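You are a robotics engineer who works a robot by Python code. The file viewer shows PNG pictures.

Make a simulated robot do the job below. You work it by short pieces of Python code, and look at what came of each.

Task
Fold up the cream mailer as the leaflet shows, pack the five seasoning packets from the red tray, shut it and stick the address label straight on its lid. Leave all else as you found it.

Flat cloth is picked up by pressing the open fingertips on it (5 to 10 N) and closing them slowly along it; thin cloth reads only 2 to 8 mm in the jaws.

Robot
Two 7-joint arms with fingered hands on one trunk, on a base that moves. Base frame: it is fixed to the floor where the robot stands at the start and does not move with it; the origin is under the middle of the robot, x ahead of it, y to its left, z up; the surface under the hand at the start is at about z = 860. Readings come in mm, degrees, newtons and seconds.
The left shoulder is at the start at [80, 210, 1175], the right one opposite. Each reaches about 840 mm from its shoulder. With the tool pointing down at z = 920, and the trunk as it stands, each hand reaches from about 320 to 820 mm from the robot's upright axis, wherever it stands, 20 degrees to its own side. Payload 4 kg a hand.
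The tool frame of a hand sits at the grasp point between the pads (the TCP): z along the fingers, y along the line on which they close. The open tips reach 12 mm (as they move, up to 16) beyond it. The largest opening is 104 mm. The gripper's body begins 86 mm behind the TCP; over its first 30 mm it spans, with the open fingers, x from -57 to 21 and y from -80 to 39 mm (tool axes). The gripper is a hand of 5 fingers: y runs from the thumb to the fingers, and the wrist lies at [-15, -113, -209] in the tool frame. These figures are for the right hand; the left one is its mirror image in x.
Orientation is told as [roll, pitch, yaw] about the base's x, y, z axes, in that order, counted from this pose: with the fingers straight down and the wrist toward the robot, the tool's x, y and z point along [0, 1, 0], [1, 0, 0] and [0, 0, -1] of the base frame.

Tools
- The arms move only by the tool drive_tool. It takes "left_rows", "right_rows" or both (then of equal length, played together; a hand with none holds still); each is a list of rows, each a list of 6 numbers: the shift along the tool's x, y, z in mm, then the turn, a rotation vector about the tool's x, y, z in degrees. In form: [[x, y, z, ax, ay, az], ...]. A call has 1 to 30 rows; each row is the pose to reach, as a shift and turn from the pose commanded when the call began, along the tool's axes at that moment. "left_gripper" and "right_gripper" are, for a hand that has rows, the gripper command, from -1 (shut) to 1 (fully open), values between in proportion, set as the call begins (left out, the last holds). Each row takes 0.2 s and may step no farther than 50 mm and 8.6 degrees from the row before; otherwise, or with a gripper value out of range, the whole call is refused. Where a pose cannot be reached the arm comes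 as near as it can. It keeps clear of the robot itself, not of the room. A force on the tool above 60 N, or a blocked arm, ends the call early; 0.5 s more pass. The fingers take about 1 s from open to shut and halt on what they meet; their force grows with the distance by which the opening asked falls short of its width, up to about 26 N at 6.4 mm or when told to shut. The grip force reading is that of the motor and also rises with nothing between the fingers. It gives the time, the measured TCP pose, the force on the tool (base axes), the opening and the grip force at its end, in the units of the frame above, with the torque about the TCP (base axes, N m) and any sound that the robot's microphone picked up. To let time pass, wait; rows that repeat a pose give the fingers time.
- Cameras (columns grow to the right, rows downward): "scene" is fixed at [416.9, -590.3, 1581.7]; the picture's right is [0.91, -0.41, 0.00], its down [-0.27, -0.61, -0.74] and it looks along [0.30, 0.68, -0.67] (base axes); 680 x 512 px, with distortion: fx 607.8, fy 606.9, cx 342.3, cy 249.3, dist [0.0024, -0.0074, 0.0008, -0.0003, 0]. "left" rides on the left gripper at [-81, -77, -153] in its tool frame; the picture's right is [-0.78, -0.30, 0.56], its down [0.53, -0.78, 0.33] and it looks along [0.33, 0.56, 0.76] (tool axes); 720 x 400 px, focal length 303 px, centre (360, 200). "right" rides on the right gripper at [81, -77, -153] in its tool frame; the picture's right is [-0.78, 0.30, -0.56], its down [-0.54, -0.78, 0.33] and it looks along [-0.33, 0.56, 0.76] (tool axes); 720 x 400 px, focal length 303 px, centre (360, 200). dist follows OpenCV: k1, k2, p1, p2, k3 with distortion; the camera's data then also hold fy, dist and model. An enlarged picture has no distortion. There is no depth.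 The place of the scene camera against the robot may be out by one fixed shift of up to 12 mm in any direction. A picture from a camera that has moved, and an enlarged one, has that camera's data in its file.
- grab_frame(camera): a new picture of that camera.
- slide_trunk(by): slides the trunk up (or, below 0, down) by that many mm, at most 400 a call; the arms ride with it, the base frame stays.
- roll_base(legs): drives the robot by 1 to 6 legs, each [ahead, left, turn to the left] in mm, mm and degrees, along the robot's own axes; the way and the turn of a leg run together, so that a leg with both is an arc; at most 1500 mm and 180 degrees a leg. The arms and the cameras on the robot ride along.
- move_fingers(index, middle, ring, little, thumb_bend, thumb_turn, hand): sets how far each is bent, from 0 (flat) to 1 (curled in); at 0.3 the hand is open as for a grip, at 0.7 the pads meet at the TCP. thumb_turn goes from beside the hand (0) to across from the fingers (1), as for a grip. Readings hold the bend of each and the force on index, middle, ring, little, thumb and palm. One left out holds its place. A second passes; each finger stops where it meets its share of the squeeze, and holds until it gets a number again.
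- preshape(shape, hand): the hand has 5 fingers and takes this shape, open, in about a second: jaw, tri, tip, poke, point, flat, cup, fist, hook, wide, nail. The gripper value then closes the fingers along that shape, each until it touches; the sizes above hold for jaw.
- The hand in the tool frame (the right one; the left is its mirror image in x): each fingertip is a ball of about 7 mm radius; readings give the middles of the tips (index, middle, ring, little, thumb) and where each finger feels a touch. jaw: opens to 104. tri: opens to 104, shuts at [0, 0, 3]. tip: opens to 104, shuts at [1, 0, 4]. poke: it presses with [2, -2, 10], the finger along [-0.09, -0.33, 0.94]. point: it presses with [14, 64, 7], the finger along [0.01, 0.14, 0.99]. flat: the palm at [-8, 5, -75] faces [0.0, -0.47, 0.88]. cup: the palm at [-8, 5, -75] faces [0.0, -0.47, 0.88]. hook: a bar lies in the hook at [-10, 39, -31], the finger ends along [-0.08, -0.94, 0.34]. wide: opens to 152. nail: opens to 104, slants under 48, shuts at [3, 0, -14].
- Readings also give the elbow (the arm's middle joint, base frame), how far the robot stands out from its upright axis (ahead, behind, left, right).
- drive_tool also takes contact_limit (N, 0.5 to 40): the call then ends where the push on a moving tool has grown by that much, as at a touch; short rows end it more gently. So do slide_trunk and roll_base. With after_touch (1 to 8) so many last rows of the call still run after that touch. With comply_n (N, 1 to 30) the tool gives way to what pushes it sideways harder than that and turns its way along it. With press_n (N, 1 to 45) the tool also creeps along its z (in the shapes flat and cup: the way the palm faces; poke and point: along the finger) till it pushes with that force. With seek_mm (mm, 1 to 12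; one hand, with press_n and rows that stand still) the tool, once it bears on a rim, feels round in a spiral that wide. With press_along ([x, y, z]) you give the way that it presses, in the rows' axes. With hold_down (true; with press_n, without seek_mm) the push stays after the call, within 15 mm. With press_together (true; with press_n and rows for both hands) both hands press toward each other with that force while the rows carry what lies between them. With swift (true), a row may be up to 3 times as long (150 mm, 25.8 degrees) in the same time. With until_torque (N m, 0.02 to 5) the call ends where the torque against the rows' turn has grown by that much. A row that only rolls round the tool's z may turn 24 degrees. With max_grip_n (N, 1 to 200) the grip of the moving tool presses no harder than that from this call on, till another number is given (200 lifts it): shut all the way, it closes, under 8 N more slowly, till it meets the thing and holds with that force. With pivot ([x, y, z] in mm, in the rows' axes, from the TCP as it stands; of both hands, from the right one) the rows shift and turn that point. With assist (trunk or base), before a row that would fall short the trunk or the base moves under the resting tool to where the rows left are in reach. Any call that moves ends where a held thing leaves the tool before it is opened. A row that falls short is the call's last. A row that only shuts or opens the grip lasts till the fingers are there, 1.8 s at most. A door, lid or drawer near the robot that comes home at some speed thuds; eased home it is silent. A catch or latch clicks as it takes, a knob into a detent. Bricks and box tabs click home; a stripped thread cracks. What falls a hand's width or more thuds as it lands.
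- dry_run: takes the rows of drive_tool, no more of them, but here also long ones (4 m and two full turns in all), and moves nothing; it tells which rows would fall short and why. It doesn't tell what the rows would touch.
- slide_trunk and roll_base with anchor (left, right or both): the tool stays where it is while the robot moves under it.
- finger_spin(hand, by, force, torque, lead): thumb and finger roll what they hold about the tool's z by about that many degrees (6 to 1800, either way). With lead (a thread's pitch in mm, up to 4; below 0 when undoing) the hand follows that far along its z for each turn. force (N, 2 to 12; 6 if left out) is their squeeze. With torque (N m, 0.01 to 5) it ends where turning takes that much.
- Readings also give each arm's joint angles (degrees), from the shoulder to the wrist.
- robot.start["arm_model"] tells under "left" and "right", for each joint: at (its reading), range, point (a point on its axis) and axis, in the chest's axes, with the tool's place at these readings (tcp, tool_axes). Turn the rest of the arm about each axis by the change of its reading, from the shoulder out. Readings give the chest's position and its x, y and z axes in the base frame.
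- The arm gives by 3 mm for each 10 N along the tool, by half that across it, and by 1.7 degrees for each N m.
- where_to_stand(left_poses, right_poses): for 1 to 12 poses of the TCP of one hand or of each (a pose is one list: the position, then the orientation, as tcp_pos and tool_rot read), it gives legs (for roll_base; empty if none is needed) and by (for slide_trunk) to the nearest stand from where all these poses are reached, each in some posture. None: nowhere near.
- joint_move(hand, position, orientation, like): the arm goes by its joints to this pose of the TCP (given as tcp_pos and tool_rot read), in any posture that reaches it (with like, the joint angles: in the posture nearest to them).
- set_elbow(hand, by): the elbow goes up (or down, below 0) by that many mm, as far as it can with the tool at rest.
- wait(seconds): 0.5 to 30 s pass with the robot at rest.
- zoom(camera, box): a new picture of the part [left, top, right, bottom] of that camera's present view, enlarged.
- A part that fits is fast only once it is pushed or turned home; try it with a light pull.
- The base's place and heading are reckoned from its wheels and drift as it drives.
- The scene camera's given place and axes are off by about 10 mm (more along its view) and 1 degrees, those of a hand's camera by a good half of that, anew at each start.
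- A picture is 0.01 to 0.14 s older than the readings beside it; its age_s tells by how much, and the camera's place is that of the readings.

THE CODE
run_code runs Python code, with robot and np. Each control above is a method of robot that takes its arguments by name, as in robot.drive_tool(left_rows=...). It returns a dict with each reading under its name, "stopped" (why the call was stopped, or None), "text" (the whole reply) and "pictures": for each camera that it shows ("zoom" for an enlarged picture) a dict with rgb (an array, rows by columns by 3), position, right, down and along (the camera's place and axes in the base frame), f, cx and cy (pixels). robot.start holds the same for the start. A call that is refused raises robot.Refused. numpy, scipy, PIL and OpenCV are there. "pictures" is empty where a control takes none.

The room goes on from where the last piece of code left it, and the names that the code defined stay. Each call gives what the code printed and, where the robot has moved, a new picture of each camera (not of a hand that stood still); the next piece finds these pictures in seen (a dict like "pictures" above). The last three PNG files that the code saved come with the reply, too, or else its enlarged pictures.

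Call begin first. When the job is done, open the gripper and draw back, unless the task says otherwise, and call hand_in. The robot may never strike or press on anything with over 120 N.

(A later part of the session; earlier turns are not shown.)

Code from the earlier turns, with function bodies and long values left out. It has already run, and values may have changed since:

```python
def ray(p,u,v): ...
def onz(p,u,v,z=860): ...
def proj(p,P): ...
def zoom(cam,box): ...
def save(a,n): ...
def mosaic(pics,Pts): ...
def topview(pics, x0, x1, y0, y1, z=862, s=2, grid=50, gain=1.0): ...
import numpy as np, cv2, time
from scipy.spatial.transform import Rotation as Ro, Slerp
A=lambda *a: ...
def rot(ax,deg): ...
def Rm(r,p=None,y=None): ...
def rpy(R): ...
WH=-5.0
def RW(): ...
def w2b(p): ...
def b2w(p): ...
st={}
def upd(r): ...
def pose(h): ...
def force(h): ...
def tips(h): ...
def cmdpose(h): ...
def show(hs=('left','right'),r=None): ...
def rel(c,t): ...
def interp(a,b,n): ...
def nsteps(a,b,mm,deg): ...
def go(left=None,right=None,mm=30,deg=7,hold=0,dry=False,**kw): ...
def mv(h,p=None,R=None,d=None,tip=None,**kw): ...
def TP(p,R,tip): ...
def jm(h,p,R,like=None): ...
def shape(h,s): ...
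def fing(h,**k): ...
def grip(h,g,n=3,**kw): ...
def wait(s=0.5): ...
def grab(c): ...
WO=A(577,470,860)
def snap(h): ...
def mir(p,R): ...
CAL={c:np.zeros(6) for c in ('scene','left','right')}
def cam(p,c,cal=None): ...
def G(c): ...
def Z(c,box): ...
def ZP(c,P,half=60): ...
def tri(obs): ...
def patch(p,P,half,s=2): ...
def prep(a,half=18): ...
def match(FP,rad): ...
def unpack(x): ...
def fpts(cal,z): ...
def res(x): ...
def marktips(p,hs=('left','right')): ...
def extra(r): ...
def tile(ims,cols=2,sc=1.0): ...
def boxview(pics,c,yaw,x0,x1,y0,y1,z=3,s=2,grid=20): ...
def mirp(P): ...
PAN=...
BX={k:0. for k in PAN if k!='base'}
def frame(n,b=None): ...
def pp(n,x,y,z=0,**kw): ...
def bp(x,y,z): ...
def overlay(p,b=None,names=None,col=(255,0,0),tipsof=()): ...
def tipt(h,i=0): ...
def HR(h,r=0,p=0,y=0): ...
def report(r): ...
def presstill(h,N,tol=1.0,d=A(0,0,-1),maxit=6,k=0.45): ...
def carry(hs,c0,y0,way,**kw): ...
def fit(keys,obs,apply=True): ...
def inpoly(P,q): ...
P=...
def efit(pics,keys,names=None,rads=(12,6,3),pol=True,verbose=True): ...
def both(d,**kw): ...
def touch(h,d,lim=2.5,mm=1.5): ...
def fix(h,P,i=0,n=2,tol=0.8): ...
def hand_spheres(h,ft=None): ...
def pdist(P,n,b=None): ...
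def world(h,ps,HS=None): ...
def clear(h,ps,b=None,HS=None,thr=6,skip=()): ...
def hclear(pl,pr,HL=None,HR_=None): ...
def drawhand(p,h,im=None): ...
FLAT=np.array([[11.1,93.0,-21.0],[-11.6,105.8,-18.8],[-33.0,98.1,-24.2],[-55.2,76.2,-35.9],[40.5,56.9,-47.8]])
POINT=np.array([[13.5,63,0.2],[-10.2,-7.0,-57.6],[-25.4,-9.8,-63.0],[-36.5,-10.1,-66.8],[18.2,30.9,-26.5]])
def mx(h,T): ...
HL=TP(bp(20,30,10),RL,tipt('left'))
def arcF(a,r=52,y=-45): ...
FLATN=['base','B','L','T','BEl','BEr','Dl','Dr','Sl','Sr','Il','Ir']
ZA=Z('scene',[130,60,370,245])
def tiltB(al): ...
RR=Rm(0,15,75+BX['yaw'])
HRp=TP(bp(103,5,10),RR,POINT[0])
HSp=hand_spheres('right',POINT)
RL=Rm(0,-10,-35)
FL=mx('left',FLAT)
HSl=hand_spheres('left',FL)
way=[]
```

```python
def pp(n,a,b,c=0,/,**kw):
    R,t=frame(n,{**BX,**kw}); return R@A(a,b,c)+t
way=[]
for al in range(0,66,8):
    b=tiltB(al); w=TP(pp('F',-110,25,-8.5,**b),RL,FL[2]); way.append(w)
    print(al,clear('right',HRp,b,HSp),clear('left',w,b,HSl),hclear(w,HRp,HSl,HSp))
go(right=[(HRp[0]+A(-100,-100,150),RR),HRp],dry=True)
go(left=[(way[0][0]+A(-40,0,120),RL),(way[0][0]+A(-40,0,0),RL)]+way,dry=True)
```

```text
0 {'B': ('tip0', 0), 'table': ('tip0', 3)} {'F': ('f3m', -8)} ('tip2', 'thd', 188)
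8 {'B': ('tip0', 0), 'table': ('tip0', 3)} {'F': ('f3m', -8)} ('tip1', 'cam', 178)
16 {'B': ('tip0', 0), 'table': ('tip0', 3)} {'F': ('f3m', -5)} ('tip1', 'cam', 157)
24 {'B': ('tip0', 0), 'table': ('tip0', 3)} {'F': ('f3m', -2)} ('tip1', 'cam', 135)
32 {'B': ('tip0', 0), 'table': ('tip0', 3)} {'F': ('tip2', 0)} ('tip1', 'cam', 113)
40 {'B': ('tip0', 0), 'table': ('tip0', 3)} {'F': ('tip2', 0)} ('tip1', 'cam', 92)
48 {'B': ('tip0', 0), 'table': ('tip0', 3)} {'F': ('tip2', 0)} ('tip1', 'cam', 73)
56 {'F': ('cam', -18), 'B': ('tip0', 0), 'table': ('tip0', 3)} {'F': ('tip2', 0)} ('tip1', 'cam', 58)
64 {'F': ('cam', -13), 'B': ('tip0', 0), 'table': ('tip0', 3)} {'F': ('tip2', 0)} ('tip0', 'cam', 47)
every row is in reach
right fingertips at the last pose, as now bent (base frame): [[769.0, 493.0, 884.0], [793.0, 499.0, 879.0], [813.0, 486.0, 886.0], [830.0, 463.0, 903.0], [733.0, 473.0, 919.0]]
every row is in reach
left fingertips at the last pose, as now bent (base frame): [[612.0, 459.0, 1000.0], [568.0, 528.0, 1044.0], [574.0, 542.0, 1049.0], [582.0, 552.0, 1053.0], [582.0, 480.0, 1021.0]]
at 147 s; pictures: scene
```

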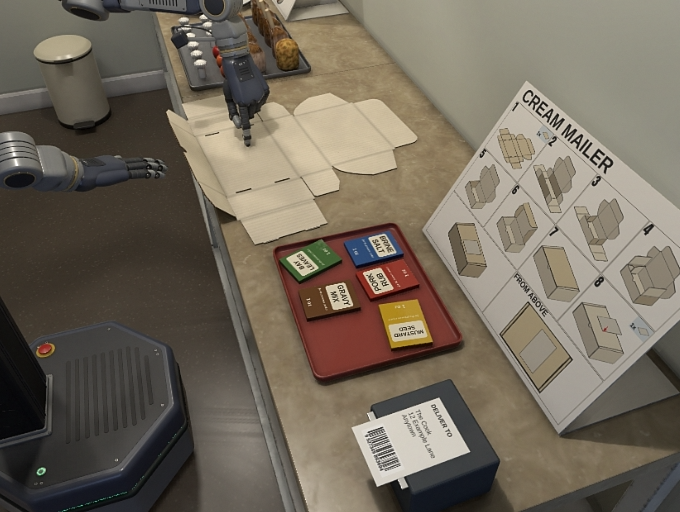

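```python
def armclear(h,b=None,thr=15):
    p,R=pose(h); w=p+R@mx(h,[-15,-113,-209]); e=b2w(st[h+'_elbow']); P=np.linspace(e,w,12); b={**BX,**(b or {})}
    return {n:round(float((pdist(P,n,b)-50).min())) for n in PAN if (pdist(P,n,b)-50).min()<thr}
mv('left',d=[0,0,60]); mv('left',A(-40,220,150),RL); shape('left','flat')
mv('right',A(-100,-200,130),Rm(0,-10,35)); shape('right','point')
r=upd(robot.slide_trunk(by=90)); report(r); print(st['trunk travel left (down, up)'])
RR=rot('y',14)@Rm(0,22,75+BX['yaw']); HRp=TP(bp(103,5,10),RR,POINT[0])
for al in (0,48,56,62): print(al,clear('right',HRp,tiltB(al),HSp,thr=12))
mv('right',HRp[0]+A(0,0,120),RR); mv('right',HRp[0]+A(0,0,20),RR); show('right'); print(b2w(st['right_elbow']),[armclear('right',tiltB(a),60) for a in (40,60)])
```

```text
[-769.0, 71.0]
0 {'B': ('tip0', 0), 'table': ('tip0', 3)}
48 {'B': ('tip0', 0), 'table': ('tip0', 3)}
56 {'B': ('tip0', 0), 'table': ('tip0', 3)}
62 {'B': ('tip0', 0), 'table': ('tip0', 3)}
  >>  ['right hand out of reach, approached as far as the arm can: row 12 (row 12: joint 4 at its end (1 is at the shoulder); short by 30.0 mm and 5.0 degrees)']
  !! off by 29.0
  >>  ['right hand out of reach, approached as far as the arm can: row 1 (row 1: joint 4 at its end (1 is at the shoulder); short by 25.0 mm and 1.0 degrees)']
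  !! off by 109.0
right p [163.8 -67.9 157.3] rpy [12.1 21.8 81.4] F [ 0.4 -0.3  0.3] w 0.0 ff [0.0, 0.0, 0.0, 0.1, 0.0, 0.0] q [-13, 74, 4, 3, 14, -81, -67]
[ -80.1 -169.5  434.7] [{}, {}]
at 160 s; pictures: scene, right, left
```

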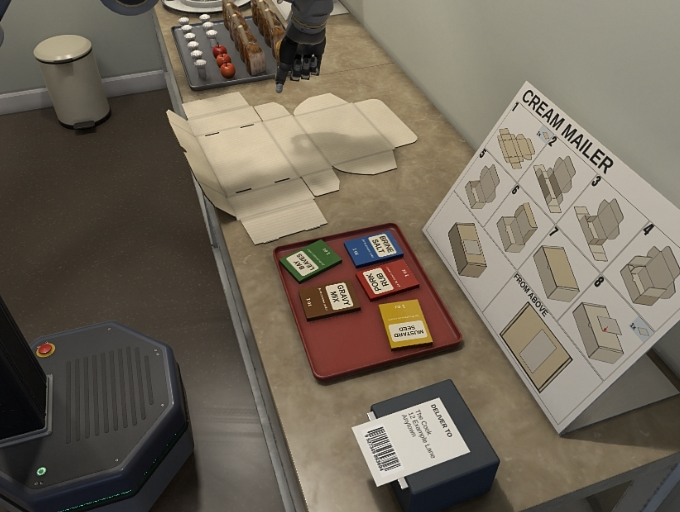

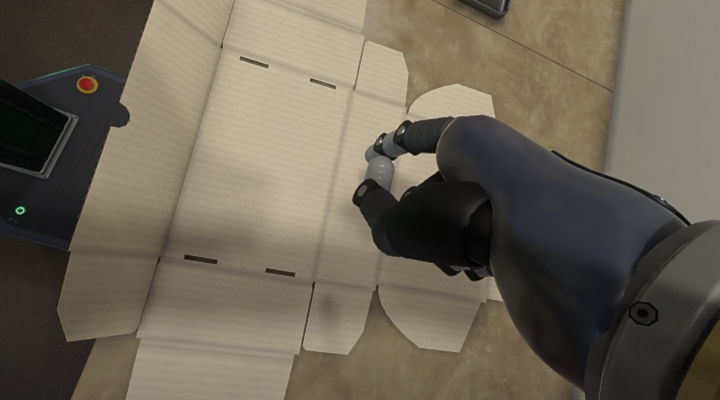

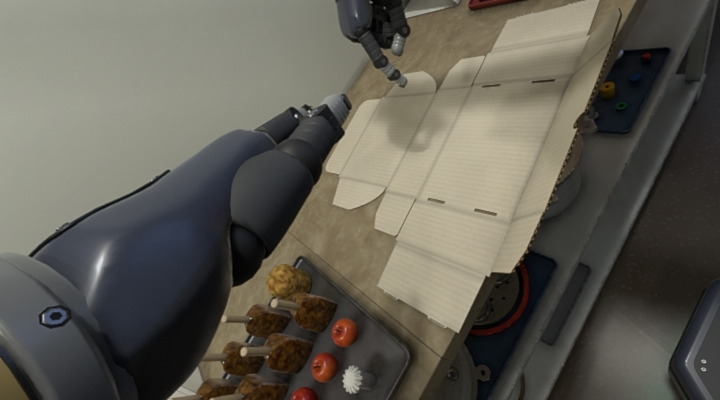

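```python
lib6=r'''
WO0=A(577,470,860); WH0=-5.0
def cam(p,c,cal=None):
    k=(CAL if cal is None else cal)[c]
    Rc=np.stack([p['right'],p['down'],p['along']],1); U,_,Vt=np.linalg.svd(Rc); Rc=U@Vt
    Rw,o=(rot('z',WH0),WO0) if c=='scene' else (RW(),WO)
    pos=np.array(p['position'])+Rc@k[:3]; Rc=Rw.T@Rc@Ro.from_rotvec(np.radians(k[3:])).as_matrix()
    q=dict(p); q.update(position=(pos-o)@Rw,right=Rc[:,0],down=Rc[:,1],along=Rc[:,2]); return q
def shiftW(true,seen):
    "the same thing (x,y,yaw) as the scene camera has it and as the robot's readings have it"
    global WO,WH
    Pb=w2b([seen[0],seen[1],0]); WH=WH+seen[2]-true[2]; WO=Pb-RW()@A(true[0],true[1],0); print('W',WO,round(WH,2))
def recal(ZA,hs=('left','right'),names=None,rads=(12,6,3)):
    efit([ZA],['x','y','yaw'],names=names,rads=(6,3)); t=[BX[k] for k in('x','y','yaw')]
    efit([G(h) for h in hs],['x','y','yaw'],names=names,rads=rads); s=[BX[k] for k in('x','y','yaw')]
    shiftW(t,s); BX.update(x=t[0],y=t[1],yaw=t[2])
def drive(X,Y,hd=0):
    x,y,h=st['robot x, y, heading']; d=rot('z',-h)@(w2b([X,Y,0])-A(x,y,860)); t=hd+WH-h
    legs=[[float(d[0]),float(d[1]),0]]+([[0,0,float(t)]] if abs(t)>1.5 else [])
    r=upd(robot.roll_base(legs=legs)); report(r); where()
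def where():
    x,y,h=st['robot x, y, heading']; print('robot W',b2w([x,y,860])[:2],round(h-WH,1),'chest z',round(st['chest position'][2]-860))
def trunk(z):
    r=upd(robot.slide_trunk(by=float(z-(st['chest position'][2]-860)))); report(r)
'''
open('lib6.py','w').write(lib6); exec(lib6)
mv('right',A(60,-170,230),Rm(0,0,40)); mv('left',A(20,200,230),Rm(0,-10,-35)); where()
trunk(455); drive(-355,-5)
ZA=Z('scene',[130,60,430,285]); recal(ZA)
save(overlay(ZA),'a.png')
```

```text
robot W [-431.1  -20.7] -0.9 chest z 532
robot W [-356.1   -0.1] -0.8 chest z 456
efit {'x': 77.8, 'y': -10.2, 'yaw': 5.8} n 259 med 0.19
efit {'x': 77.9, 'y': -10.5, 'yaw': 5.8} n 323 med 0.6
W [577.  469.7 860. ] -5.04
at 167 s; pictures: scene, right, left, a.png
```

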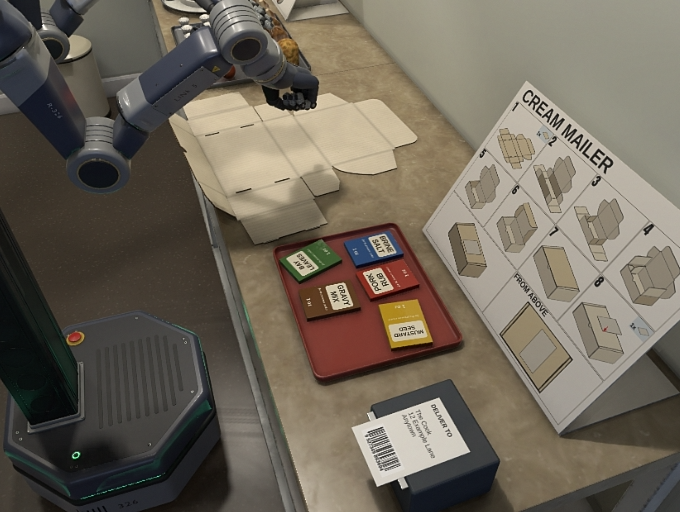

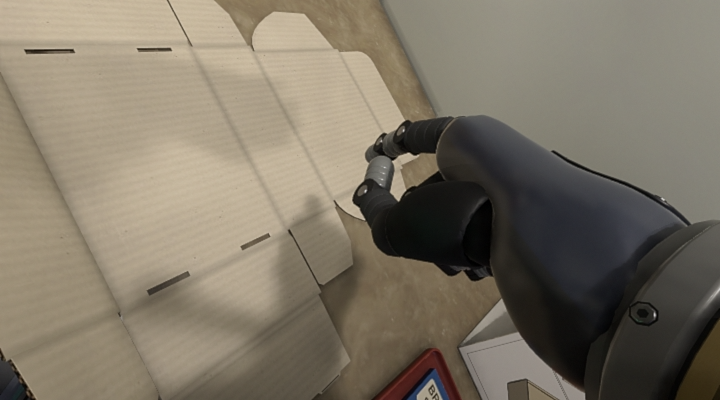

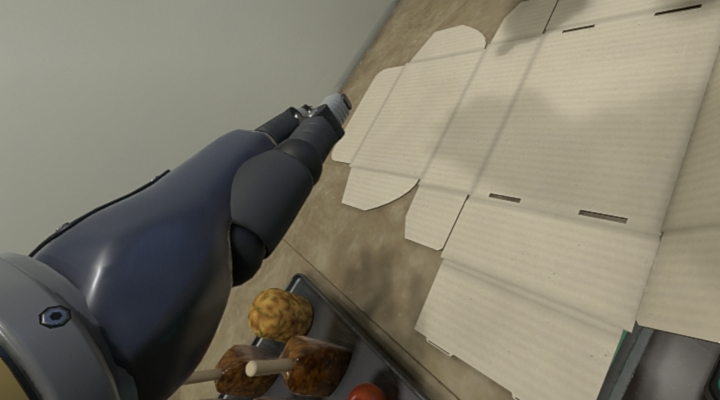

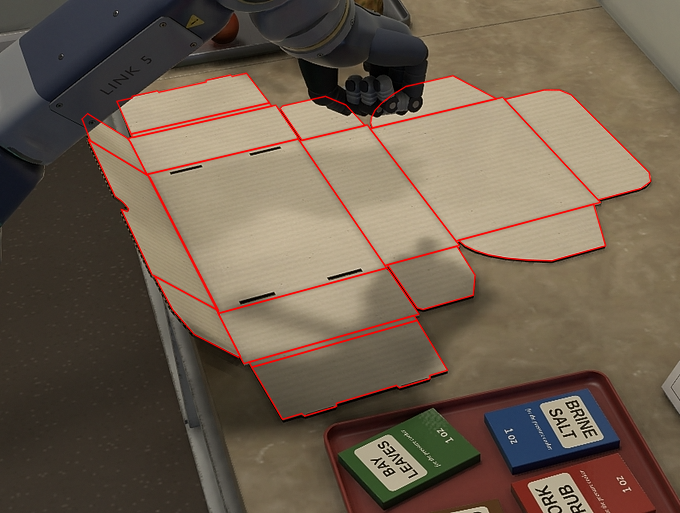

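```python
RR=rot('y',14)@Rm(0,22,75+BX['yaw']); HRp=TP(bp(103,5,10),RR,POINT[0])
go(right=[(HRp[0]+A(0,0,100),RR),(HRp[0]+A(0,0,15),RR)]); show('right'); print(b2w(st['right_elbow']),[armclear('right',tiltB(a),60) for a in (40,60)])
RL=Rm(0,-8,-42); way=[]
for al in range(0,62,6):
    b=tiltB(al); w=TP(pp('F',-112,15,-8.5,**b),RL,FL[2]); way.append(w)
    if al%12==0: print(al,clear('left',w,b,HSl),hclear(w,HRp,HSl,HSp))
pre=[(way[0][0]+A(-50,0,130),RL),(way[0][0]+A(-50,0,-12),RL),(way[0][0]+A(-5,0,-12),RL)]
r=go(left=pre+way,dry=True)
```

```text
right p [189.2 -57.4  47.6] rpy [15.2 23.2 86.5] F [-0.1  0.2 -0.6] w 0.0 ff [0.0, 0.0, 0.0, 0.0, 0.1, 0.1] q [-15, 59, 2, 25, 15, -92, -66]
[ -38.2 -153.6  284.4] [{}, {'F': 31, 'FEr': 33}]
0 {'F': ('f3d', -7)} ('tip2', 'tip0', 196)
12 {'F': ('f3m', -8)} ('tip2', 'thd', 188)
24 {'F': ('f3m', -7)} ('tip2', 'thm', 175)
36 {'F': ('f3m', -2)} ('tip2', 'cam', 142)
48 {'F': ('tip2', 0)} ('tip2', 'cam', 108)
60 {'F': ('tip2', 0)} ('tip1', 'cam', 74)
every row is in reach
left fingertips at the last pose, as now bent (base frame): [[622.0, 437.0, 1029.0], [646.0, 445.0, 1026.0], [656.0, 465.0, 1029.0], [657.0, 498.0, 1038.0], [573.0, 448.0, 1046.0]]
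at 171 s; pictures: scene, right
```

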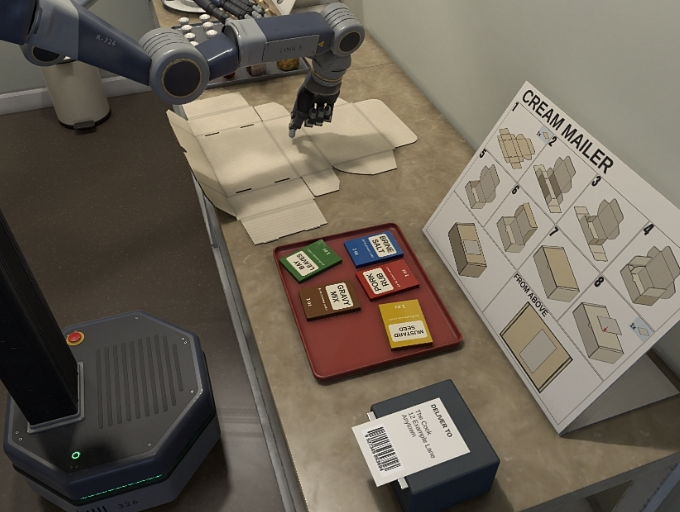

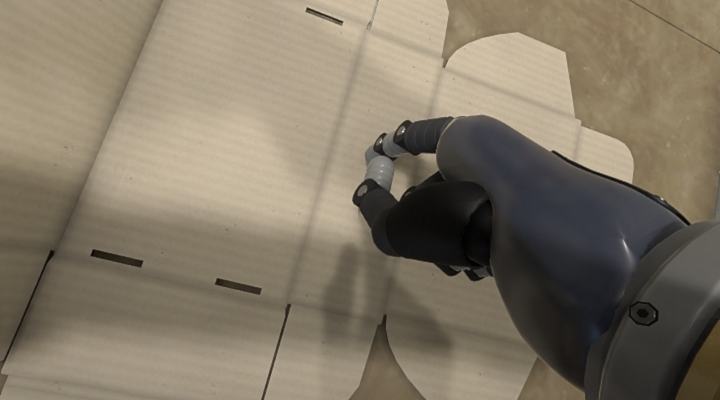

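```python
fix('right',bp(100,15,18)); touch('right',[0,0,-16]); print(presstill('right',14,tol=1.5)); print(tips('right')[0])
go(left=pre); show('left')
for i in (0,4,8):
    go(left=way[i:i+4],mm=7,hold=2); print(force('left'),st['left_finger forces'],force('right'))
ZA=Z('scene',[130,40,430,265]); save(overlay(ZA,{**BX,**tiltB(60)}),'a.png')
```

```text
>> stopped in row 8 (right hand): the force on the tool changed by as much as was asked; the commanded pose now l []
[-0.8 -3.6 14.4]
[174.6  14.2  10.1]
left p [-124.1   32.9  -28.2] rpy [  0.3  -7.9 -41.9] F [0.7 1.1 0.7] w 0.3 ff [0.1, 0.1, 0.0, 0.0, 0.1, 0.0] q [-26, -41, -9, 112, 4, -27, -14]
[-2.2 -1.6 -0.3] [0.0, 0.0, 0.0, 1.8, 0.0, 0.0] [-0.3  1.4 11. ]
[-2.3  0.3 -0.3] [0.0, 0.0, 1.0, 0.8, 0.1, 0.0] [ 0.6  1.8 13. ]
[-1.8 -1.5  1.3] [0.0, 0.0, 1.9, 0.0, 0.1, 0.0] [-0.2  2.3 11.9]
at 193 s; pictures: scene, right, left, a.png
```

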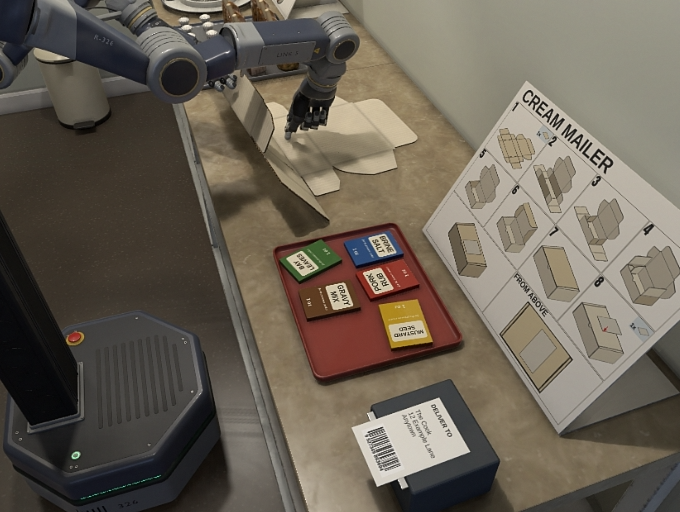

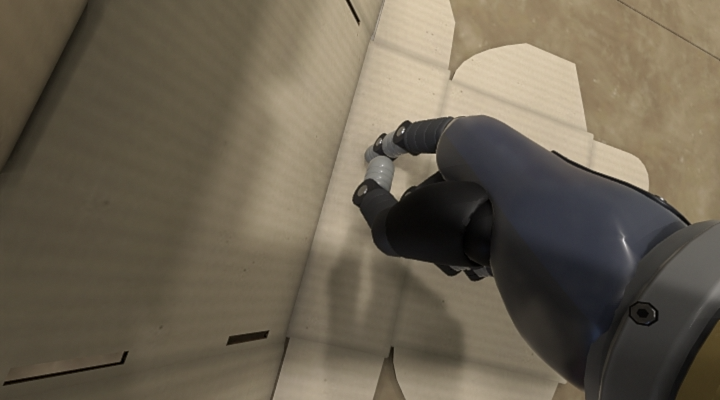

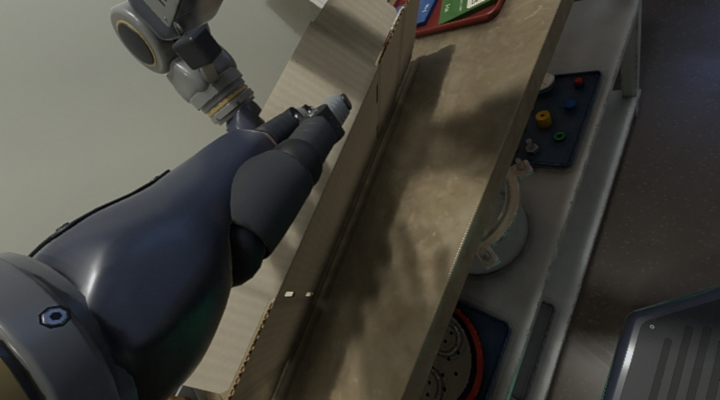

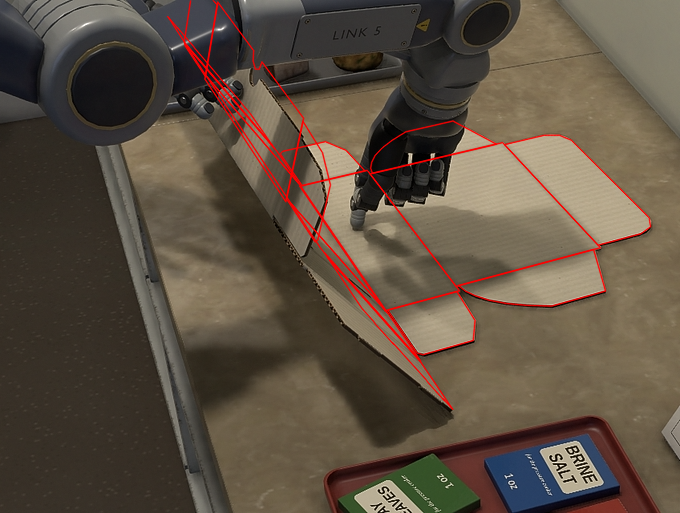

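```python
w2=[TP(pp('F',-112,15,-8.5,**tiltB(al)),RL,FL[2]) for al in (64,68)]
go(left=w2,mm=6,hold=3); print(force('left'),force('right'))
go(left=way[::-1][:8],mm=10); mv('left',d=[-50,20,0]); print(force('left'))
mv('right',d=[0,0,6],mm=2); mv('right',d=[0,-40,150]); mv('right',A(120,-280,230),Rm(0,0,50))
ZA=Z('scene',[130,40,430,265]); b0=dict(BX); BX.update(tiltB(25)); efit([ZA,G('right')],['x','y','yaw','z','pitch','B','F'],rads=(15,8,4))
save(overlay(ZA),'a.png')
```

```text
[-2.4 -0.1  2.3] [ 1.3  0.5 11.9]
[-0.1  0.6  0. ]
efit {'x': 88.8, 'y': -7.1, 'yaw': 5.8, 'z': 38.0, 'pitch': 31.4, 'B': 31.5, 'F': 22.9} n 392 med 0.48
at 206 s; pictures: scene, right, left, a.png
```

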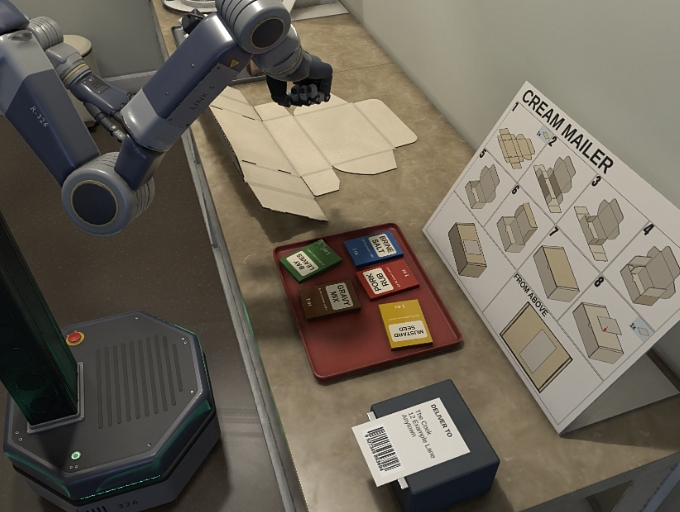

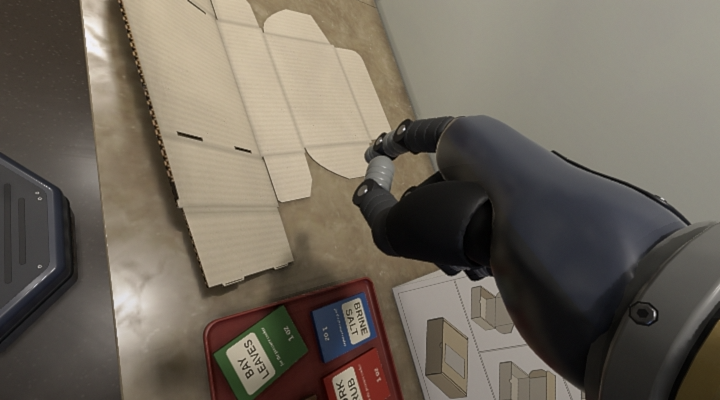

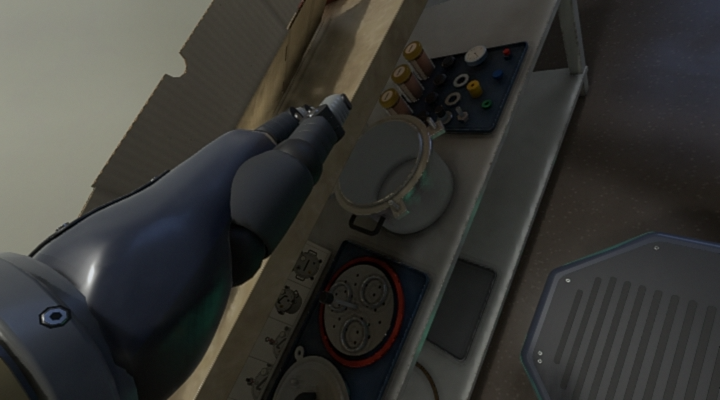

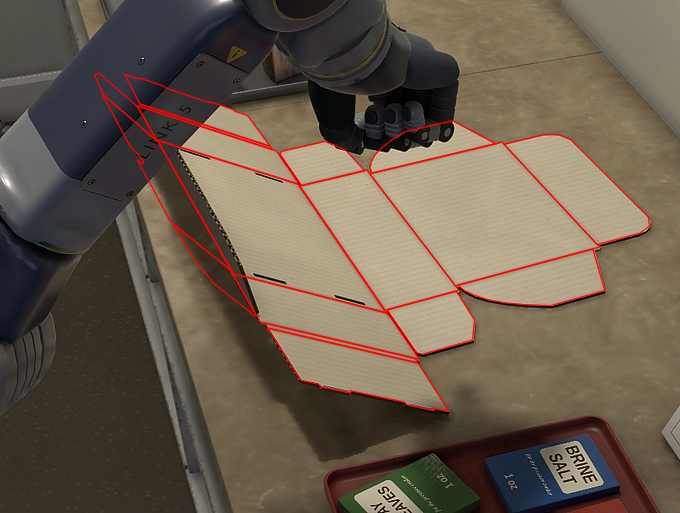

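```python
Bt=dict(BX); Bt['F']=47.5
cr=pp('base',75,0,0); BX.update(F=47.5,pitch=0,z=0,B=29); c=cr-rot('z',BX['yaw'])@A(75,0,0); BX.update(x=c[0],y=c[1]); print(c)
ROD=np.array([[12.0,98.1,-26.7],[-10.0,-7.5,-57.4],[-24.8,-10.2,-62.2],[-33.9,-11.5,-64.0],[18.2,30.9,-26.5]])
PL_=mx('left',POINT); HSpl=hand_spheres('left',PL_); HSrod=hand_spheres('right',ROD)
for yw,pt,xx in [(-30,0,-5),(-40,0,-10),(-55,0,-15),(-30,5,0)]:
    RL=Rm(0,pt,yw); HL=TP(bp(xx,-15,10),RL,PL_[0])
    print(yw,pt,xx,clear('left',HL,dict(B=124,L=18),HSpl,thr=30,skip=['base','Sl','Sr']),clear('left',TP(pp('base',xx,-15,8.5,**Bt),RL,PL_[0]),Bt,HSpl,thr=10))
def lidpush(B,L,yaw,x=228,y=-128): 
    R=Rm(0,-25,yaw+BX['yaw']); return TP(pp('Dr',x,y,-9,B=B,L=L,Dr=L*0.5),R,ROD[0])
sched=[(29,0,62),(35,10,65),(50,16,70),(70,16,80),(90,16,85),(105,16,90),(120,16,90)]
RL=Rm(0,0,-40); HL=TP(bp(-10,-15,10),RL,PL_[0])
way=[]
for B,L,yw in sched:
    w=lidpush(B,L,yw); way.append(w); print(B,clear('right',w,dict(B=B,L=L,Dr=L*.5),HSrod,thr=12),hclear(HL,w,HSpl,HSrod))
r=go(right=[(way[0][0]+A(-30,-70,0),way[0][1])]+way,dry=True)
```

```text
[77.9 -8.2  0.4]
-30 0 -5 {'F': ('thp', 29), 'L': ('wrist', -31), 'T': ('wrist', -40), 'Dl': ('wrist', -11), 'table': ('tip0', 3)} {'base': ('tip0', 0), 'F': ('thp', -14), 'FEl': ('wrist', 10)}
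-40 0 -10 {'B': ('f3p', 29), 'L': ('wrist', -39), 'T': ('wrist', -32), 'Dl': ('wrist', -27), 'table': ('tip0', 3)} {'base': ('tip0', 0), 'F': ('thp', -13), 'FEl': ('wrist', 4)}
-55 0 -15 {'B': ('f3p', 14), 'L': ('wrist', -29), 'T': ('cam', -12), 'Dl': ('wrist', -29), 'table': ('tip0', 3)} {'base': ('tip0', 0), 'F': ('thp', 3)}
-30 5 0 {'B': ('f0p', 27), 'L': ('wrist', -35), 'T': ('wrist', -34), 'Dl': ('wrist', -6), 'table': ('tip0', 3)} {'base': ('tip0', 0), 'F': ('thp', -9)}
29 {'Dr': ('f0m', -8)} ('f0m', 'tip4', 233)
35 {'Dr': ('f0m', -8)} ('f0m', 'tip4', 226)
50 {'Dr': ('f0m', -8)} ('f0p', 'tip0', 207)
70 {'Dr': ('f0m', -2)} ('f0p', 'tip0', 181)
90 {'Dr': ('tip0', 1)} ('f0p', 'tip0', 155)
105 {'Dr': ('tip0', 0)} ('f0p', 'tip0', 137)
120 {'Dr': ('tip0', 0)} ('f0p', 'tip0', 123)
right hand would fall short: row 9, 10, 11, 12, 13 (row 9: joint 4 at its end (1 is at the shoulder); short by 11.0 mm and 1.0 degrees; another posture of the arm reaches the last pose; with assist the robot looks for a place from which the rows are in reach)
right fingertips at the last pose, as now bent (base frame): [[639.0, 304.0, 945.0], [664.0, 217.0, 969.0], [679.0, 212.0, 972.0], [691.0, 211.0, 975.0], [635.0, 263.0, 956.0]]
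at 206 s; pictures: scene
```

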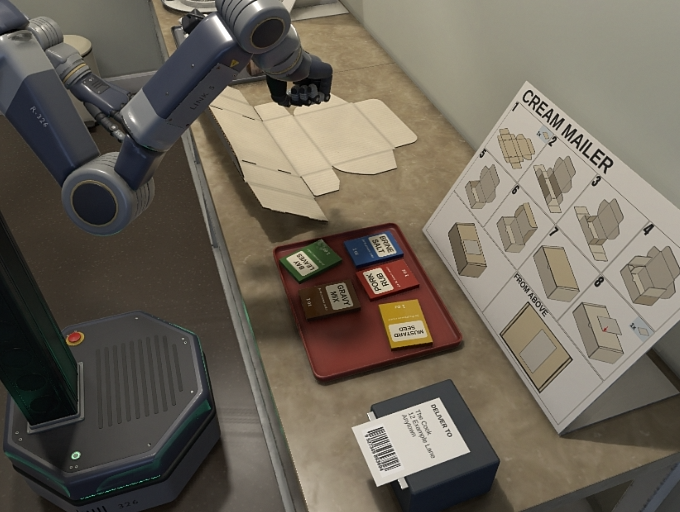

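```python
for yw,pt,xx,yy in [(-15,-3,15,-30),(-25,-3,5,-30),(-15,0,5,-30),(-15,-6,15,-30),(-15,-6,0,-30),(0,-3,10,-30),(-60,-10,-20,0),(-45,-8,-15,-10)]:
    RL=Rm(0,pt,yw+BX['yaw']); HL=TP(bp(xx,yy,10),RL,FL[1])
    print(yw,pt,xx,clear('left',HL,dict(B=122,L=16),HSl,thr=25,skip=['base','Sl','Sr']))
```

```text
-15 -3 15 {'F': ('thp', -1), 'table': ('tip1', 3)}
-25 -3 5 {'F': ('thp', -4), 'table': ('tip1', 3)}
-15 0 5 {'F': ('thp', 1), 'table': ('tip1', 3)}
-15 -6 15 {'F': ('thp', -8), 'table': ('tip1', 3)}
-15 -6 0 {'F': ('thp', -14), 'table': ('tip1', 3)}
0 -3 10 {'F': ('thp', -2), 'table': ('tip1', 3)}
-60 -10 -20 {'F': ('thp', -12), 'FEl': ('thp', -12), 'table': ('tip0', 3)}
-45 -8 -15 {'F': ('thp', -13), 'FEl': ('palm', 9), 'table': ('tip1', 3)}
at 206 s; pictures: none, as the robot has not moved
```

```python
RL=Rm(0,2,-15+BX['yaw']); HL=TP(bp(8,-30,10),RL,FL[1]); show('left')
c=cmdpose('left'); go(left=[(c[0]+A(-10,30,200),c[1]),(HL[0]+A(0,0,190),RL),(HL[0]+A(0,0,120),RL)])
mv('left',HL[0]+A(0,0,14),RL,mm=8); print(force('left'))
ZA=Z('scene',[130,40,430,265]); efit([ZA,G('right')],['x','y','yaw','z','pitch','B','L'],names=FLATN,rads=(15,8,4))
save(overlay(ZA),'a.png')
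```

```text
left p [-155.9   55.9   38.6] rpy [  0.5  -8.  -42.2] F [-0.4 -0.4  0.1] w 0.3 ff [0.0, 0.0, 0.0, 0.0, 0.0, 0.0] q [-27, -54, -9, 127, 3, -30, -14]
  >>  ["left hand out of reach, approached as far as the arm can: row 4 (row 4: the arm would meet the robot's body; short by 29.0 mm and 0.0 degrees)"]
  !! off by 173.9
[ 0.3  0.7 -0.1]
efit {'x': 101.9, 'y': -8.2, 'yaw': 6.2, 'z': 3.7, 'pitch': 2.8, 'B': 1.0, 'L': 35.4} n 140 med 0.57
at 214 s; pictures: scene, left, a.png
```

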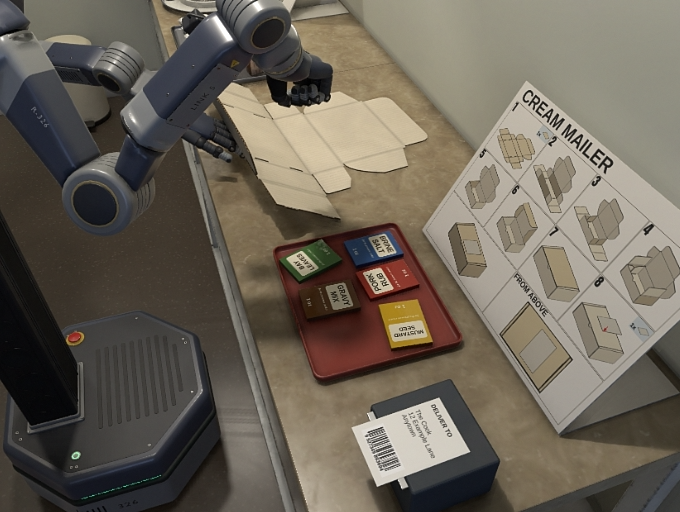

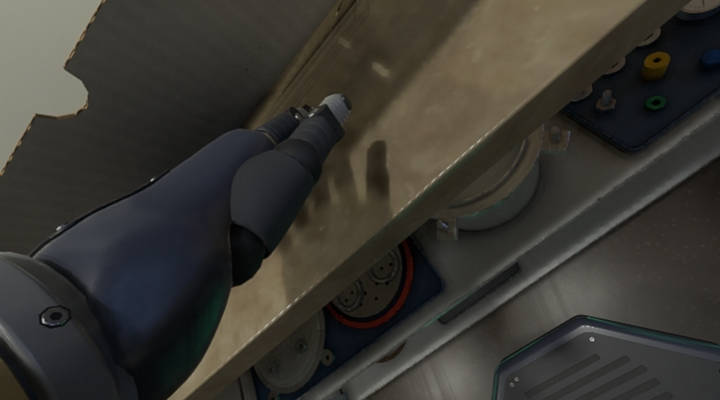

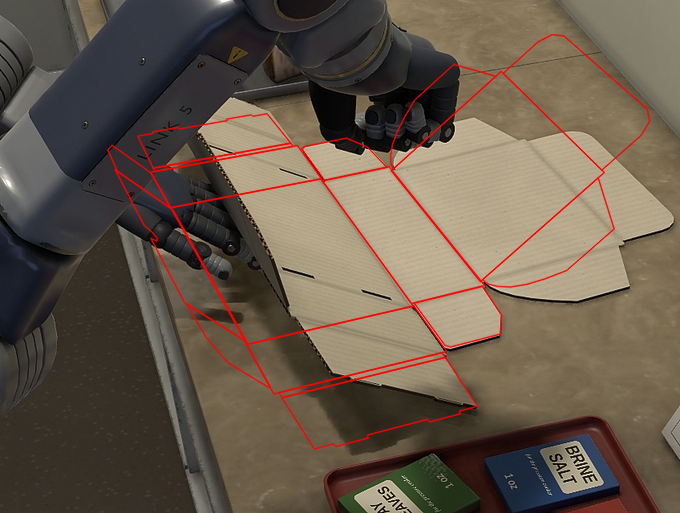

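```python
lib7=r'''
class Halt(Exception): pass
_go=globals().get('_go',go)
def go(left=None,right=None,chk=True,soft=False,**kw):
    if kw.get('dry'): return _go(left=left,right=right,**kw)
    if chk:
        import io,contextlib
        with contextlib.redirect_stdout(io.StringIO()):
            d=_go(left=left,right=right,dry=True,mm=max(kw.get('mm',30),15))
        if 'fall short' in d['text']: raise Halt('DRY: '+d['text'].split('\n')[0]+' | '+' '.join(l for l in d['text'].split('\n')[1:] if 'fall short' in l))
    r=_go(left=left,right=right,**kw)
    if r['stopped'] and not soft and not('contact_limit' in kw and r['stopped']!='off'): raise Halt(r['stopped'])
    return r
def ok(left=None,right=None):
    import io,contextlib
    with contextlib.redirect_stdout(io.StringIO()): d=_go(left=left,right=right,dry=True)
    return ' '.join(l[:230] for l in d['text'].split('\n') if 'fall short' in l) or 'ok'
def touch(h,d,lim=2.5,mm=1.5):
    import io,contextlib
    with contextlib.redirect_stdout(io.StringIO()): r=mv(h,d=d,mm=mm,contact_limit=lim)
    return bool(r['stopped'])
def GZ(box=(130,40,430,265)): return Z('scene',list(box))
'''
open('lib7.py','w').write(lib7); exec(lib7)
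BX.update(x=101.9,y=-8.2,yaw=6.2,L=0); BX.update(tiltB(31))
efit([ZA],['x','y','yaw','z','pitch','B'],names=FLATN,rads=(8,4))
Bt=dict(BX); print(tips('left'))
c=cmdpose('left'); Rw=Rm(0,0,-65)
wy=[(c[0]+A(-70,30,5),c[1]),TP(A(-25,60,50),Rw,FL[1]),TP(A(-10,60,215),Rw,FL[1]),TP(A(100,-20,215),Rm(0,2,-20),FL[1])]
print([clear('left',w,Bt,HSl,thr=20) for w in wy]); print(ok(left=wy))
go(left=wy); show('left')
```

```text
efit {'x': 112.2, 'y': -10.3, 'yaw': 5.8, 'z': 40.6, 'pitch': 32.0, 'B': 32.0} n 201 med 0.18
[[ 77.2 -59.9  29.8]
 [ 91.  -38.6  24.4]
 [ 85.8 -16.2  29.8]
 [ 68.4   9.7  43.9]
 [ 35.1 -81.9  54.1]]
[{}, {}, {}, {}]
left hand would fall short: row 20, 21, 22, 23, 24 (row 20: joint 1 at its end (1 is at the shoulder); short by 10.0 mm and 3.0 degrees; another posture of the arm reaches the last pose; with assist the robot looks for a place fro
Traceback (most recent call last):
  File "code32", line 32, in <module>
    go(left=wy); show('left')
    ~~^^^^^^^^^
Halt: DRY: left hand would fall short: row 20, 21, 22, 23, 24 (row 20: joint 1 at its end (1 is at the shoulder); short by 10.0 mm and 3.0 degrees; another posture of the arm reaches the last pose; with assist the robot looks for a place from which the rows are in reach) |
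at 214 s; pictures: scene
```

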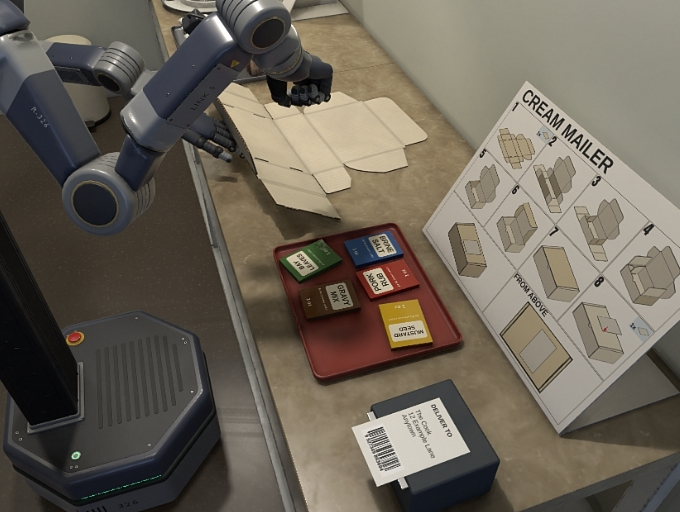

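```python
go(left=wy[:3]); show('left')
jm('left',*TP(A(0,120,260),Rm(0,-5,-45),FL[1]),like=[55,30,-60,100,30,-70,0]); show('left')
RR=Rm(0,12,50); P=pp('F',-120,0,22,**Bt); print(P)
w=[TP(P+A(0,0,110),RR,POINT[0]),TP(P,RR,POINT[0])]; print(clear('right',w[1],Bt,HSp,thr=20),ok(right=w))
```

```text
left p [-65.1 151.7 196.3] rpy [ -0.3   0.  -64.9] F [-0.5  0.4  1.1] w 0.3 ff [0.1, 0.1, 0.0, 0.0, 0.0, 0.1] q [-94, -19, 107, 136, 61, -112, -37]
Traceback (most recent call last):
  File "code33", line 3, in <module>
    jm('left',*TP(A(0,120,260),Rm(0,-5,-45),FL[1]),like=[55,30,-60,100,30,-70,0]); show('left')
    ~~^^^^^^^^^^^^^^^^^^^^^^^^^^^^^^^^^^^^^^^^^^^^^^^^^^^^^^^^^^^^^^^^^^^^^^^^^^^
Refused: it found no way there; nothing moved
at 219 s; pictures: scene, left
```

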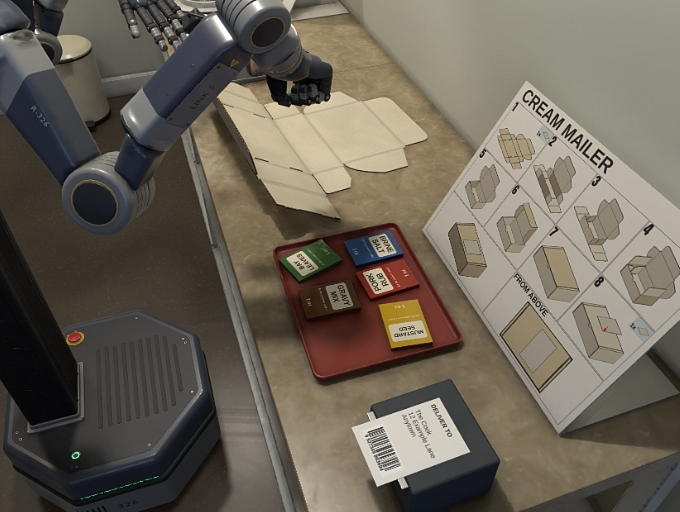

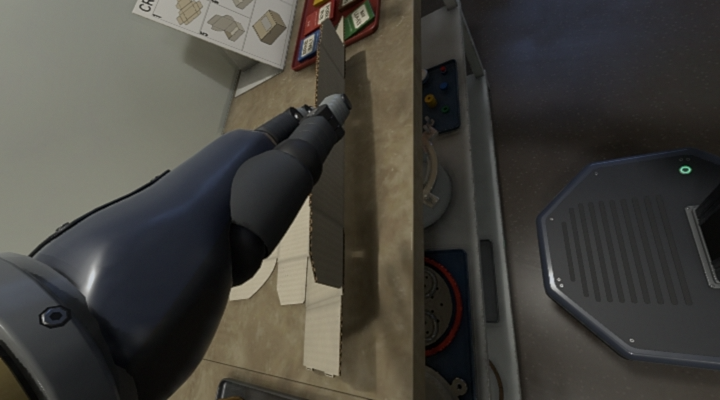

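```python
print(b2w(st['left_elbow']))
r=upd(robot.set_elbow(hand='left',by=-100)); report(r); show('left'); print(b2w(st['left_elbow']))
for p,R,lk in [(A(20,230,260),Rm(0,-15,-10),[17,29,-18,110,7,-85,5]),(A(60,200,260),Rm(0,-15,-30),[10,20,-10,110,20,-85,-10]),(A(60,200,260),Rm(0,-15,-30),None)]:
    try: jm('left',p,R,like=lk); break
    except robot.Refused as e: print(e)
show('left'); print(b2w(st['left_elbow']))
```

```text
[-285.5  299.5  169.4]
  >>  ['left hand out of reach, approached as far as the arm can: row 1']
left p [-65.2 151.4 196.1] rpy [ -0.3  -0.1 -64.8] F [0.6 0.5 0. ] w 0.3 ff [0.0, 0.0, 0.0, 0.1, 0.0, 0.0] q [-97, -15, 112, 136, 58, -115, -39]
[-282.6  280.6  166.7]
left p [ 19.8 229.9 260.8] rpy [  0.2 -14.9 -10. ] F [-0.5  0.7  0.2] w 0.3 ff [0.0, 0.0, 0.0, 0.0, 0.0, 0.0] q [47, 10, -20, 144, 31, -104, -14]
[-255.8  235.3  158.4]
at 225 s; pictures: scene, left
```

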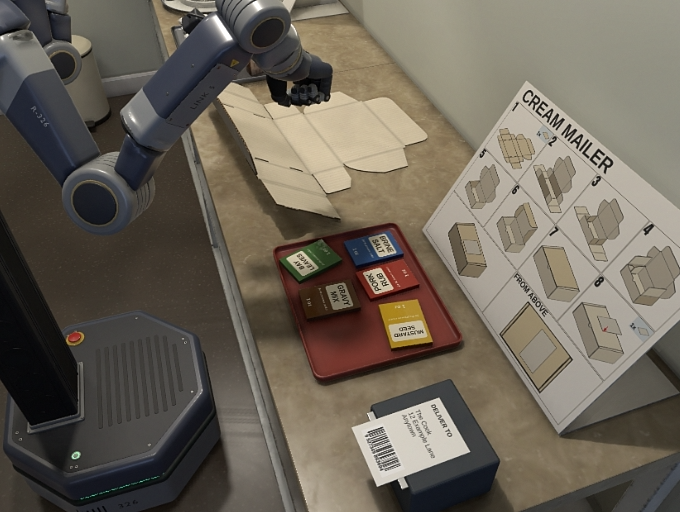

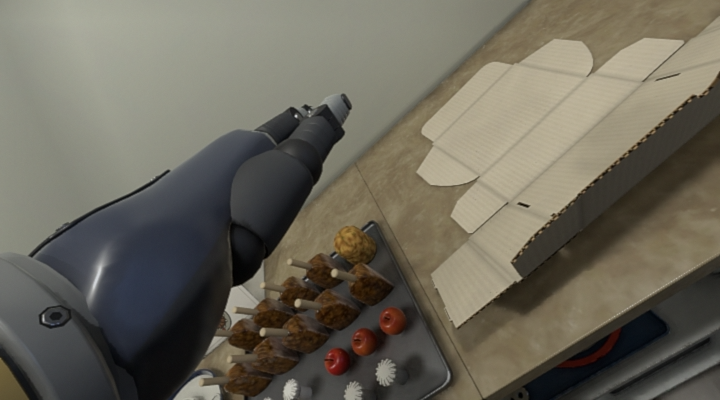

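```python
RR=Rm(0,0,85); P=pp('F',-125,-20,22,**Bt); print(P)
w=[TP(P+A(0,0,70),RR,POINT[0]),TP(P,RR,POINT[0]),TP(P+A(-14-48,0,0),RR,POINT[0])]; print(clear('right',w[1],Bt,HSp,thr=20),ok(right=w))
go(right=w[:2]); go(right=w[2],mm=6); mv('right',d=[15,0,0]); mv('right',d=[0,-60,60]); mv('right',A(150,-300,200),Rm(0,-10,65)); show('right')
BX['x']-=48; ZA=GZ(); efit([ZA,G('left')],['x','y','yaw','z','pitch','B'],names=FLATN,rads=(15,8,4)); Bt=dict(BX)
save(overlay(ZA),'a.png')
```

```text
[ 63.4 -35.3 135.1]
{'F': ('tip4', 9)} ok
right p [ 150.2 -299.5  198.1] rpy [  0.  -10.1  65.2] F [ 0.3 -0.7 -0.3] w 95.9 ff [0.1, 0.0, 0.1, 0.1, 0.0, 0.1] q [56, 50, -44, 77, 81, -95, -63]
efit {'x': 43.5, 'y': -6.9, 'yaw': 4.2, 'z': 48.9, 'pitch': 29.6, 'B': 26.7} n 131 med 1.21
at 233 s; pictures: scene, right, a.png
```

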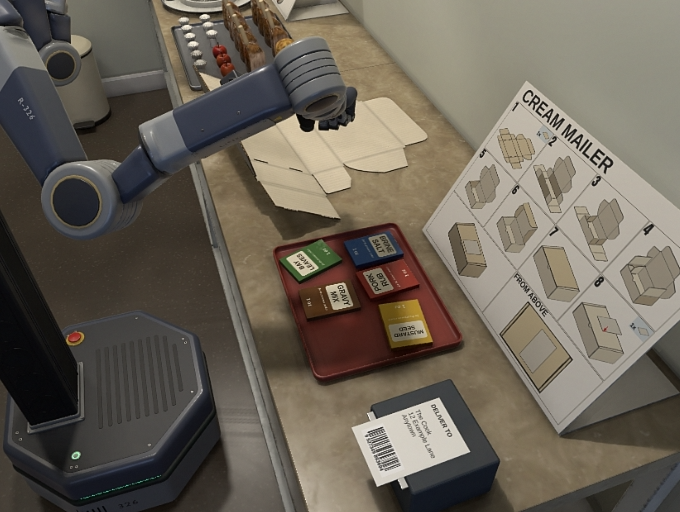

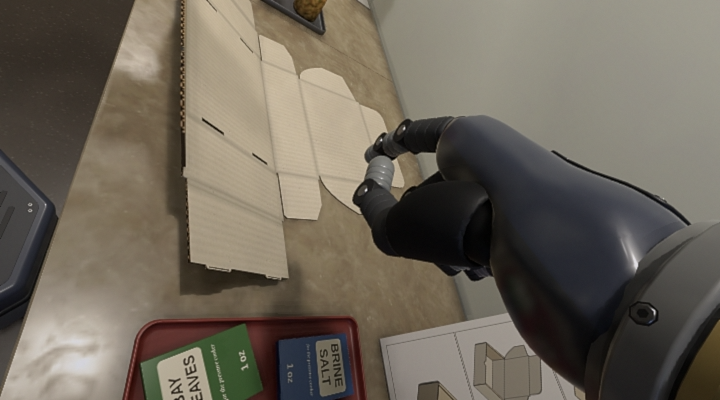

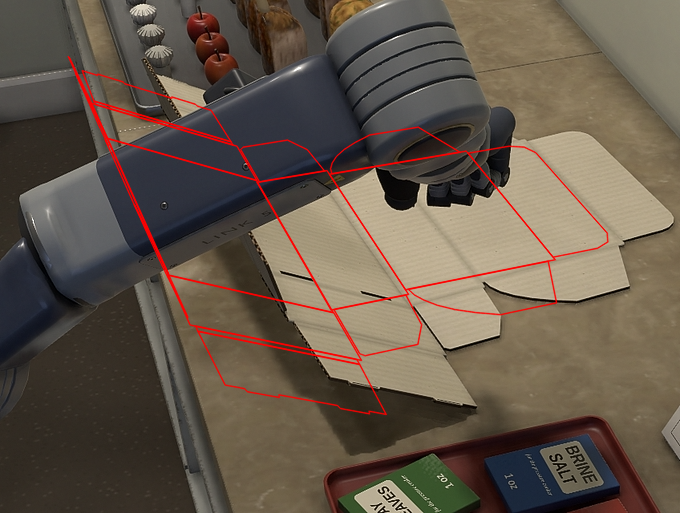

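```python
BX.update(x=112.2,y=-10.3,yaw=5.8,z=40.6,pitch=32,B=32); efit([ZA,G('right')],['x','y','yaw','z','pitch','B'],names=FLATN,rads=(8,4)); Bt=dict(BX)
cr=pp('base',75,0,0); c=cr-rot('z',BX['yaw'])@A(75,0,0); BX.update(x=c[0],y=c[1],pitch=0,z=0,B=29); print(c)
RL=Rm(0,2,-20+BX['yaw']); HL=TP(bp(8,-30,10),RL,FL[1])
w=[TP(A(110,120,175),Rm(0,-8,-30),FL[1]),(HL[0]+A(0,0,135),Rm(0,-5,-20)),(HL[0]+A(0,0,60),RL),(HL[0]+A(0,0,12),RL)]
print([clear('left',q,Bt,HSl) for q in w[:2]])
go(left=w[:2]); go(left=w[2:],mm=8); show('left')
ZA=GZ(); efit([ZA,G('right')],['x','y','yaw','z','pitch','B'],names=FLATN,rads=(15,8,4))
save(overlay(ZA),'a.png')
```

```text
efit {'x': 110.5, 'y': -8.1, 'yaw': 6.0, 'z': 37.2, 'pitch': 30.5, 'B': 30.8} n 336 med 0.6
[100.2  -9.1   0.7]
[{}, {}]
left p [  8.1 -21.7   6.6] rpy [  0.2   1.7 -13.9] F [-0.4  0.7  0.5] w 0.3 ff [0.0, 0.0, 0.0, 0.1, 0.0, 0.0] q [30, -10, -67, 101, -24, -65, 25]
efit {'x': 99.2, 'y': -10.4, 'yaw': 6.1, 'z': -0.6, 'pitch': -0.7, 'B': 30.0} n 356 med 0.47
at 241 s; pictures: scene, left, a.png
```

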